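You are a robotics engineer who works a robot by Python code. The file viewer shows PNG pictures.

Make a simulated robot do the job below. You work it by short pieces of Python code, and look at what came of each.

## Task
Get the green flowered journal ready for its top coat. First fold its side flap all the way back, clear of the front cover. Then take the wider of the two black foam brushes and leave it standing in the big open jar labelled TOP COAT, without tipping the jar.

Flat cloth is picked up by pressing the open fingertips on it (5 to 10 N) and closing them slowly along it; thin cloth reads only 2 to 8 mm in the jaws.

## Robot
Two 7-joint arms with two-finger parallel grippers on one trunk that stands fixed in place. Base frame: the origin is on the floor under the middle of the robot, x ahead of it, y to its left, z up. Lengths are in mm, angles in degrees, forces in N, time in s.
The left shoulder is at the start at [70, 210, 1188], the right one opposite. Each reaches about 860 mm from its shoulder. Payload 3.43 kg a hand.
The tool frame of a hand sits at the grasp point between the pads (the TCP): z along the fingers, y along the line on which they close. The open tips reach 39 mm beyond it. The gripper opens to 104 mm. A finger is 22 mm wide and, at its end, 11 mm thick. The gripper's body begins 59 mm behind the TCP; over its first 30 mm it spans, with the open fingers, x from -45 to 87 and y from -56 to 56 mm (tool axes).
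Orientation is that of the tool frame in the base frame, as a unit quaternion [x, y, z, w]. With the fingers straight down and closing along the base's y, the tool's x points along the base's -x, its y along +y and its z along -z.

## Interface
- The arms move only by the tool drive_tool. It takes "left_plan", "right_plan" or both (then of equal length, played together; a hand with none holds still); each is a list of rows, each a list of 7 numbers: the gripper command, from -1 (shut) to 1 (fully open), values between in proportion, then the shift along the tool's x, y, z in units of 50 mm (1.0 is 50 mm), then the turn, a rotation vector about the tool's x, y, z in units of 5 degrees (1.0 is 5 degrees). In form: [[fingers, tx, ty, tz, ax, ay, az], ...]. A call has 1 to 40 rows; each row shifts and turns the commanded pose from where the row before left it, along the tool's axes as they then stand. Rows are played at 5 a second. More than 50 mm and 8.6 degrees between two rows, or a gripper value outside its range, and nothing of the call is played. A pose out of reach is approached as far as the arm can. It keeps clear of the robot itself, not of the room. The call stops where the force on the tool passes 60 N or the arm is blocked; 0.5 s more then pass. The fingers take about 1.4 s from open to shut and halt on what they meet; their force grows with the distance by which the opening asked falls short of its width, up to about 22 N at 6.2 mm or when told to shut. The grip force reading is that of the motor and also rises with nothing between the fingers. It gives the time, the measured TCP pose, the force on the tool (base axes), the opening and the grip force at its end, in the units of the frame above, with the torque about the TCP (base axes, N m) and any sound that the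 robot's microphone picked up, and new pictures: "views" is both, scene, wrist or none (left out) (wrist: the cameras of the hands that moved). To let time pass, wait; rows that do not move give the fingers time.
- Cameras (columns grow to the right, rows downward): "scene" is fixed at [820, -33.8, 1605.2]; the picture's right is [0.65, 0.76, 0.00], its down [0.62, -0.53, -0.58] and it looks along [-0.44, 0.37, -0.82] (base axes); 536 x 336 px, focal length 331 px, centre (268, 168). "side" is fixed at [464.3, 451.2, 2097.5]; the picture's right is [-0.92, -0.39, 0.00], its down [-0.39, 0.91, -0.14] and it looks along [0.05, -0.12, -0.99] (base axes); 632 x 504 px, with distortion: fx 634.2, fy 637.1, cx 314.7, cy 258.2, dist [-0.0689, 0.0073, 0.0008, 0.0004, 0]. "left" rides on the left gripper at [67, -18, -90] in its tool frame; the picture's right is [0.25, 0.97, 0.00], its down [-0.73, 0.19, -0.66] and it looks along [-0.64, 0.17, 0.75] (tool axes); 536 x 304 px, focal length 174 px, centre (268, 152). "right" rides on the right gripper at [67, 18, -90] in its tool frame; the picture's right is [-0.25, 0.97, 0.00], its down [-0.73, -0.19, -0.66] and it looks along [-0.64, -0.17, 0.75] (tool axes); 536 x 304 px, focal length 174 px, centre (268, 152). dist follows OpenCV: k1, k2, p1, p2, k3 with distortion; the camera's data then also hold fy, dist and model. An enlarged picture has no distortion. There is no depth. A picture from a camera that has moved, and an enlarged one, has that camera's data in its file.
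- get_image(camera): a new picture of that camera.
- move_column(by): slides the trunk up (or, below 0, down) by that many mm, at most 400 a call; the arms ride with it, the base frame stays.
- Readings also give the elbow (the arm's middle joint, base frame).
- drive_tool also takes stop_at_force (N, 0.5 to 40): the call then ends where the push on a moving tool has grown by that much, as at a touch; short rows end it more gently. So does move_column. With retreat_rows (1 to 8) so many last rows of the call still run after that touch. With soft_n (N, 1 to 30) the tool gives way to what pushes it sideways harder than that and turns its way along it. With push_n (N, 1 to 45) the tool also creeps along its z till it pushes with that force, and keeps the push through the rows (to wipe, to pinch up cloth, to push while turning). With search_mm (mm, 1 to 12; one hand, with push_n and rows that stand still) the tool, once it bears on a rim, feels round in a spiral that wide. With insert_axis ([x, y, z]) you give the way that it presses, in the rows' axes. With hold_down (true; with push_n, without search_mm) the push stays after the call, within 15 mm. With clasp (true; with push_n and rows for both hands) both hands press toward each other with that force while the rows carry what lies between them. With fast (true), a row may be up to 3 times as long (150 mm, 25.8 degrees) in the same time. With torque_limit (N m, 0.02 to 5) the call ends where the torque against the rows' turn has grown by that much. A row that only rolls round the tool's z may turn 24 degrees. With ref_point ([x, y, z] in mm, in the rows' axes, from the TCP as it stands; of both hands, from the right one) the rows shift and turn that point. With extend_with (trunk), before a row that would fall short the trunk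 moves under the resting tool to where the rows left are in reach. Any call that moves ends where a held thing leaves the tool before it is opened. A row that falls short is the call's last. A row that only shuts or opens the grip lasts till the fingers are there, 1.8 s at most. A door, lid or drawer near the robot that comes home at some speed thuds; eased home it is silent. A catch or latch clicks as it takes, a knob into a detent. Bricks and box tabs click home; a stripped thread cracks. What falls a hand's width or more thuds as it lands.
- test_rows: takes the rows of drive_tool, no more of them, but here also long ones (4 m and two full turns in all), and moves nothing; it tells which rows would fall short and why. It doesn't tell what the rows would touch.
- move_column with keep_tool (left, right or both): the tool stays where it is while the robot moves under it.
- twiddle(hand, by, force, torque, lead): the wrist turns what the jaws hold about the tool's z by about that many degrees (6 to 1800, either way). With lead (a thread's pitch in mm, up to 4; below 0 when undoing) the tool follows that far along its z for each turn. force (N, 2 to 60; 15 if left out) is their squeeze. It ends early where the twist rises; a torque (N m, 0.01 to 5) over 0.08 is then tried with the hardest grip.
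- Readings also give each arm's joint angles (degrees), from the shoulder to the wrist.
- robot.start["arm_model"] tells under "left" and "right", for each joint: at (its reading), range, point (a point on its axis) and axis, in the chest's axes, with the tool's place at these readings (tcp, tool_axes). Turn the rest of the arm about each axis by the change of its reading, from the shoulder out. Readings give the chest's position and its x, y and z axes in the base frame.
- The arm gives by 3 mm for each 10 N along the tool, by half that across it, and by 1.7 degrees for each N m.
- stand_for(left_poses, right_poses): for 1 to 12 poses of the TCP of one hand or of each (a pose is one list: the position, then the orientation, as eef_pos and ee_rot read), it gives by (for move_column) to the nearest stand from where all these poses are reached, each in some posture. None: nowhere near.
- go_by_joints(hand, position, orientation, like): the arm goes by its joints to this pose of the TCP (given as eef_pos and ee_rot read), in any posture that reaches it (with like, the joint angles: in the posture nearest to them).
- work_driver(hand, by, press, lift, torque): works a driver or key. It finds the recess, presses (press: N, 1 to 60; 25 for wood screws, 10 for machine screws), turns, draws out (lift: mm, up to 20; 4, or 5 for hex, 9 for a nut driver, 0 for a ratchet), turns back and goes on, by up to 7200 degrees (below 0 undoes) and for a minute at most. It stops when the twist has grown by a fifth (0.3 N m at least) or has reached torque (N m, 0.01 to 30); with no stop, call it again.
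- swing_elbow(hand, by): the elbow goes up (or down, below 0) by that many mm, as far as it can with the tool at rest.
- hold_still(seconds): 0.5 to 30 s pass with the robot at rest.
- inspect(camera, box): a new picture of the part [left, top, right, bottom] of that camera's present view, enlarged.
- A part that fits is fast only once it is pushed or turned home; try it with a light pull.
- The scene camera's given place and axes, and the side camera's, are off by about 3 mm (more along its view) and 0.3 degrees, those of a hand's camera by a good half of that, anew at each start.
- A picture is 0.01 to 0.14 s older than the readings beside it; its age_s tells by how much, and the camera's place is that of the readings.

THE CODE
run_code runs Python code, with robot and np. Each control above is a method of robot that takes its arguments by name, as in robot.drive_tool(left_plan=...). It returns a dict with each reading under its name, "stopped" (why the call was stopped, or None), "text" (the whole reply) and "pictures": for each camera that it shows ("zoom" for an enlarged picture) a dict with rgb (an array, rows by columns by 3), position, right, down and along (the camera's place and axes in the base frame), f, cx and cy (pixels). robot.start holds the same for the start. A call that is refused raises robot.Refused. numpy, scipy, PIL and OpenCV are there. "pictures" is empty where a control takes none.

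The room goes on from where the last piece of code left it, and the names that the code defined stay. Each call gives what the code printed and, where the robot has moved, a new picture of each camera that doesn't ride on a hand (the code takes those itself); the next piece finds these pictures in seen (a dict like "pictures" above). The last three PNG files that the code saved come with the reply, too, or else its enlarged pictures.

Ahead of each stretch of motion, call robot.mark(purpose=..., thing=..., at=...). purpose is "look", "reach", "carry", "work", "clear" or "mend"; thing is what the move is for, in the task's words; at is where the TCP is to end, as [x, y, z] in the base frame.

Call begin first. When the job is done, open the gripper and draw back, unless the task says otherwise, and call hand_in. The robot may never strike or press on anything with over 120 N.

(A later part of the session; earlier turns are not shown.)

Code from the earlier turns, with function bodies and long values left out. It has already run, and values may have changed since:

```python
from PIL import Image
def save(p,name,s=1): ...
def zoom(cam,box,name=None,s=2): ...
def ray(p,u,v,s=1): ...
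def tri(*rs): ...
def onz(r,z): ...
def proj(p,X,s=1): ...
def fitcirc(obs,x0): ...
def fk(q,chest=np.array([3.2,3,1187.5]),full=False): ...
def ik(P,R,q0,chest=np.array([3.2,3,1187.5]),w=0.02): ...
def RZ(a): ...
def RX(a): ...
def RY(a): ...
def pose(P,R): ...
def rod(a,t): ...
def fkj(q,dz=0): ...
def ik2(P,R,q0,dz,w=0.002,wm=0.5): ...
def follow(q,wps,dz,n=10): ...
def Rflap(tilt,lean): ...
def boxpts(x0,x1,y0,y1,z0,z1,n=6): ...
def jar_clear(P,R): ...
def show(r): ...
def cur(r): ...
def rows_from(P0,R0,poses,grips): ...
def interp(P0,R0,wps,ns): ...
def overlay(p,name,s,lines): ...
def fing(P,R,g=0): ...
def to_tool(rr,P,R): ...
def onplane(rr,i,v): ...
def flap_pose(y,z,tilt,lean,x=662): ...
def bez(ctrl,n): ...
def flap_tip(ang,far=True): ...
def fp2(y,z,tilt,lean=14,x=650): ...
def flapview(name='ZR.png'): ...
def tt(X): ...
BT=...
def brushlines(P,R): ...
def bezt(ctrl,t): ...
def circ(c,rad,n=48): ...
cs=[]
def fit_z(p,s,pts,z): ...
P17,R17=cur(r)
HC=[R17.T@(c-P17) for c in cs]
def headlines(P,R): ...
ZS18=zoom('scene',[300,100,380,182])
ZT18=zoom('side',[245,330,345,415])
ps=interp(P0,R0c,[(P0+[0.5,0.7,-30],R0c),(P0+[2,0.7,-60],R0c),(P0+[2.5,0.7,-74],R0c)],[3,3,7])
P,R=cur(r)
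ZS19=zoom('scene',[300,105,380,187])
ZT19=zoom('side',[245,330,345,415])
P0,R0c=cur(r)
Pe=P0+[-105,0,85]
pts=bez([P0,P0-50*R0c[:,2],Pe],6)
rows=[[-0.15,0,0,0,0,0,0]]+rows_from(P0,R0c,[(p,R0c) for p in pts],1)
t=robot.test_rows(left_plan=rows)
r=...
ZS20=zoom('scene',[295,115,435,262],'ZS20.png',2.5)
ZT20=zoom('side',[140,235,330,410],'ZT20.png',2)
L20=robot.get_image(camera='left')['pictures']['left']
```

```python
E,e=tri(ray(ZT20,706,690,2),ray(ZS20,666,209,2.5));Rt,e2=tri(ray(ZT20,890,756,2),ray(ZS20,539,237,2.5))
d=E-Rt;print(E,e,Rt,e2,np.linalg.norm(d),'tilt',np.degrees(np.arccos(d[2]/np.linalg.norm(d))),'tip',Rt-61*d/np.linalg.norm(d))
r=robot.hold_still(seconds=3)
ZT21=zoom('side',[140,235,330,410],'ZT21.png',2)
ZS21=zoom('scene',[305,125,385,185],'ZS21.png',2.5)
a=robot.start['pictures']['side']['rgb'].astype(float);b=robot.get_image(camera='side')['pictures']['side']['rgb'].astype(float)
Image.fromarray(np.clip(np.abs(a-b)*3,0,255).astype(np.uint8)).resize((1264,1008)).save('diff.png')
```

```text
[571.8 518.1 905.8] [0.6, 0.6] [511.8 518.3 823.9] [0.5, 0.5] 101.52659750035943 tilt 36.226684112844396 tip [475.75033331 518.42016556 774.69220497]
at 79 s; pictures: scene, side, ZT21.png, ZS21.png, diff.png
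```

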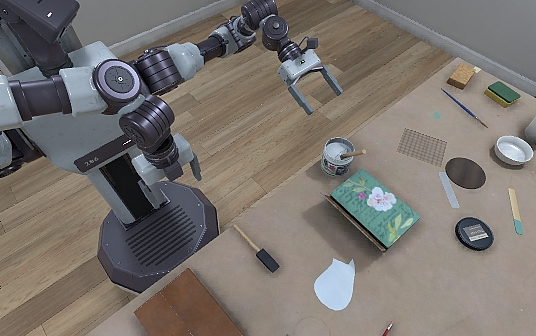

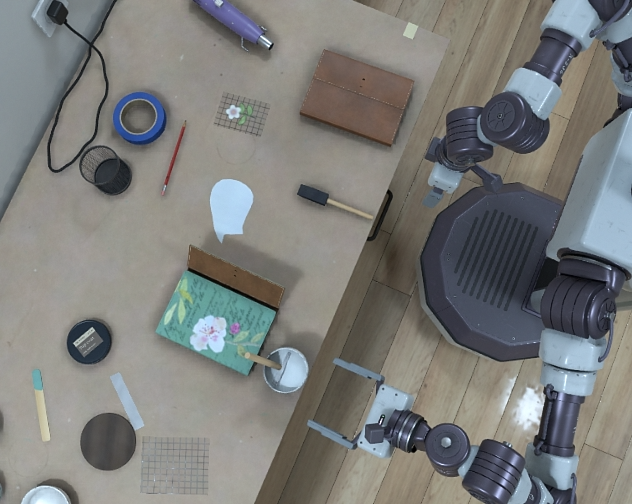

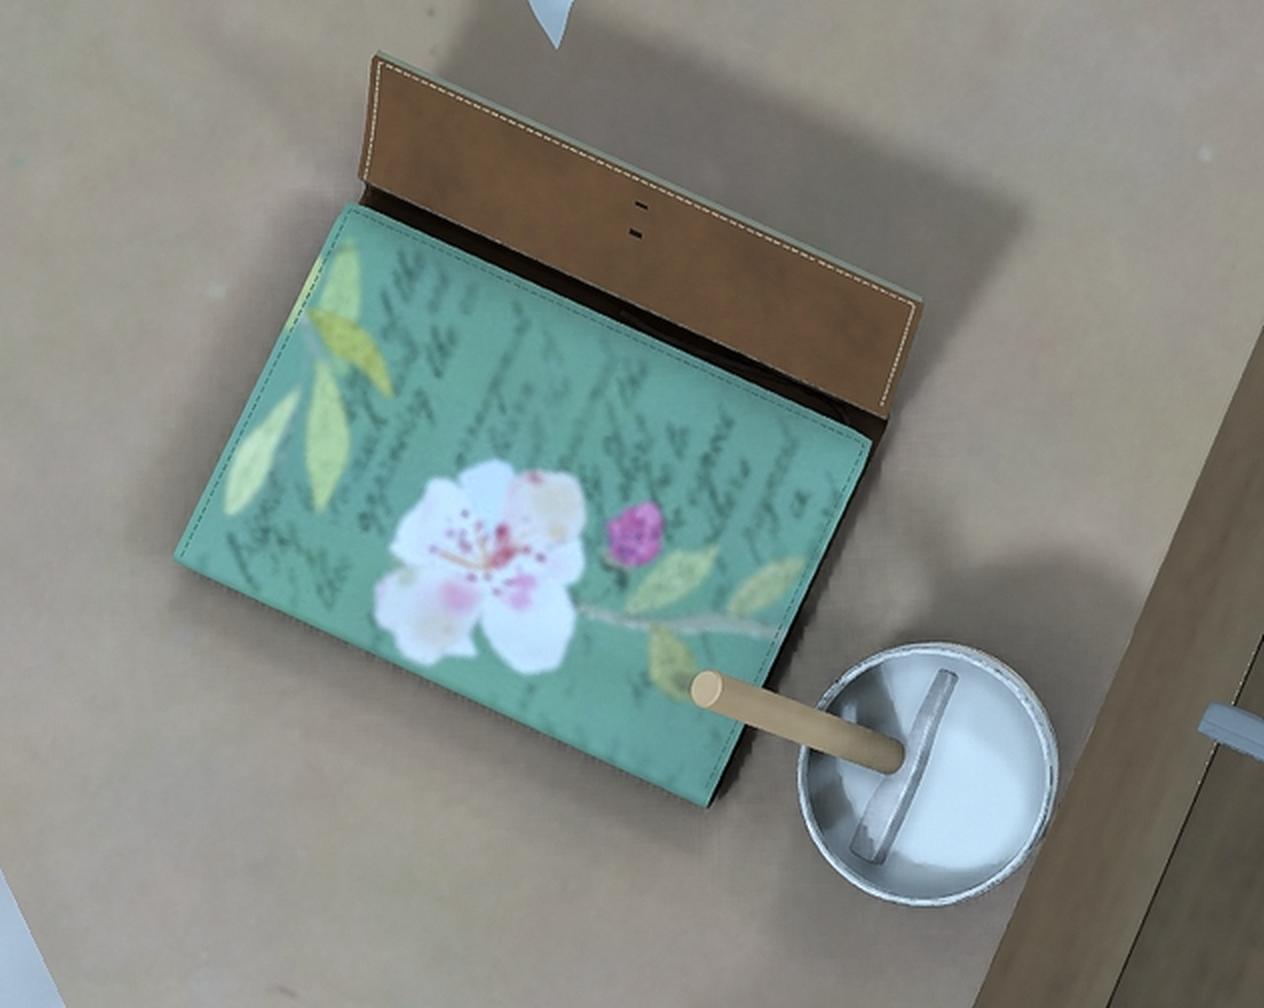

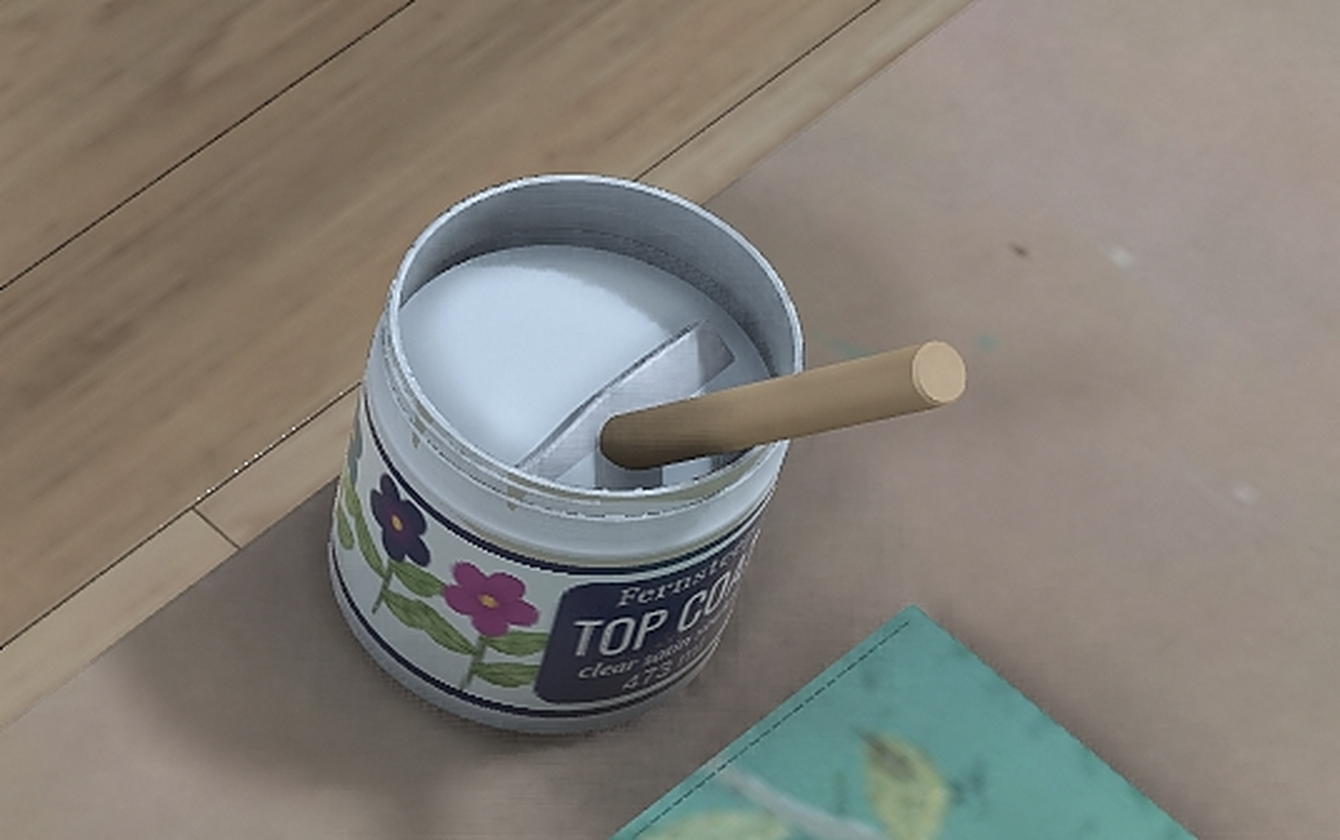

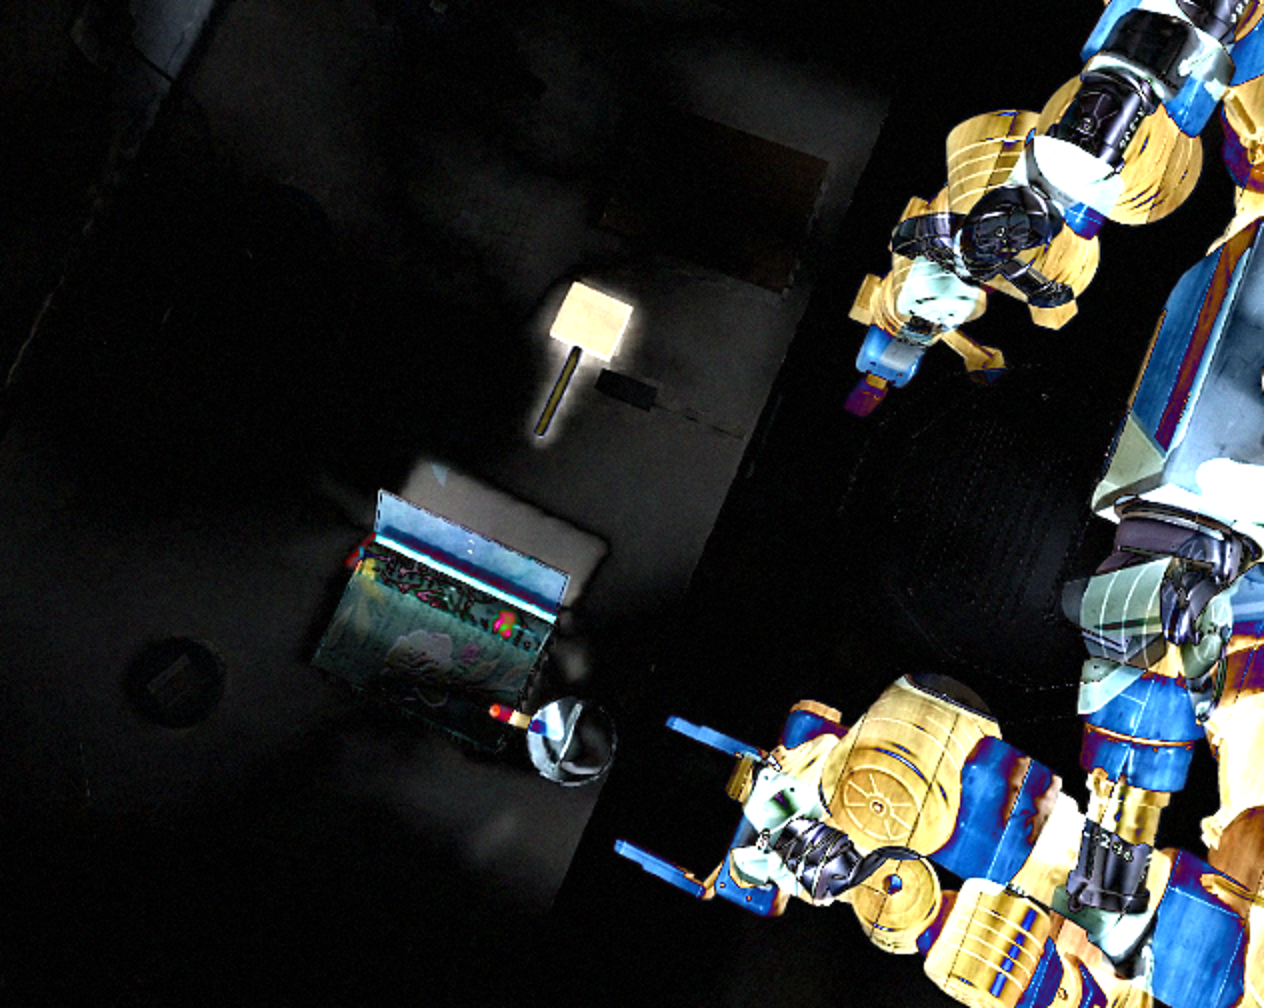

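Request:
hand_in()

```text
Handed in.
```

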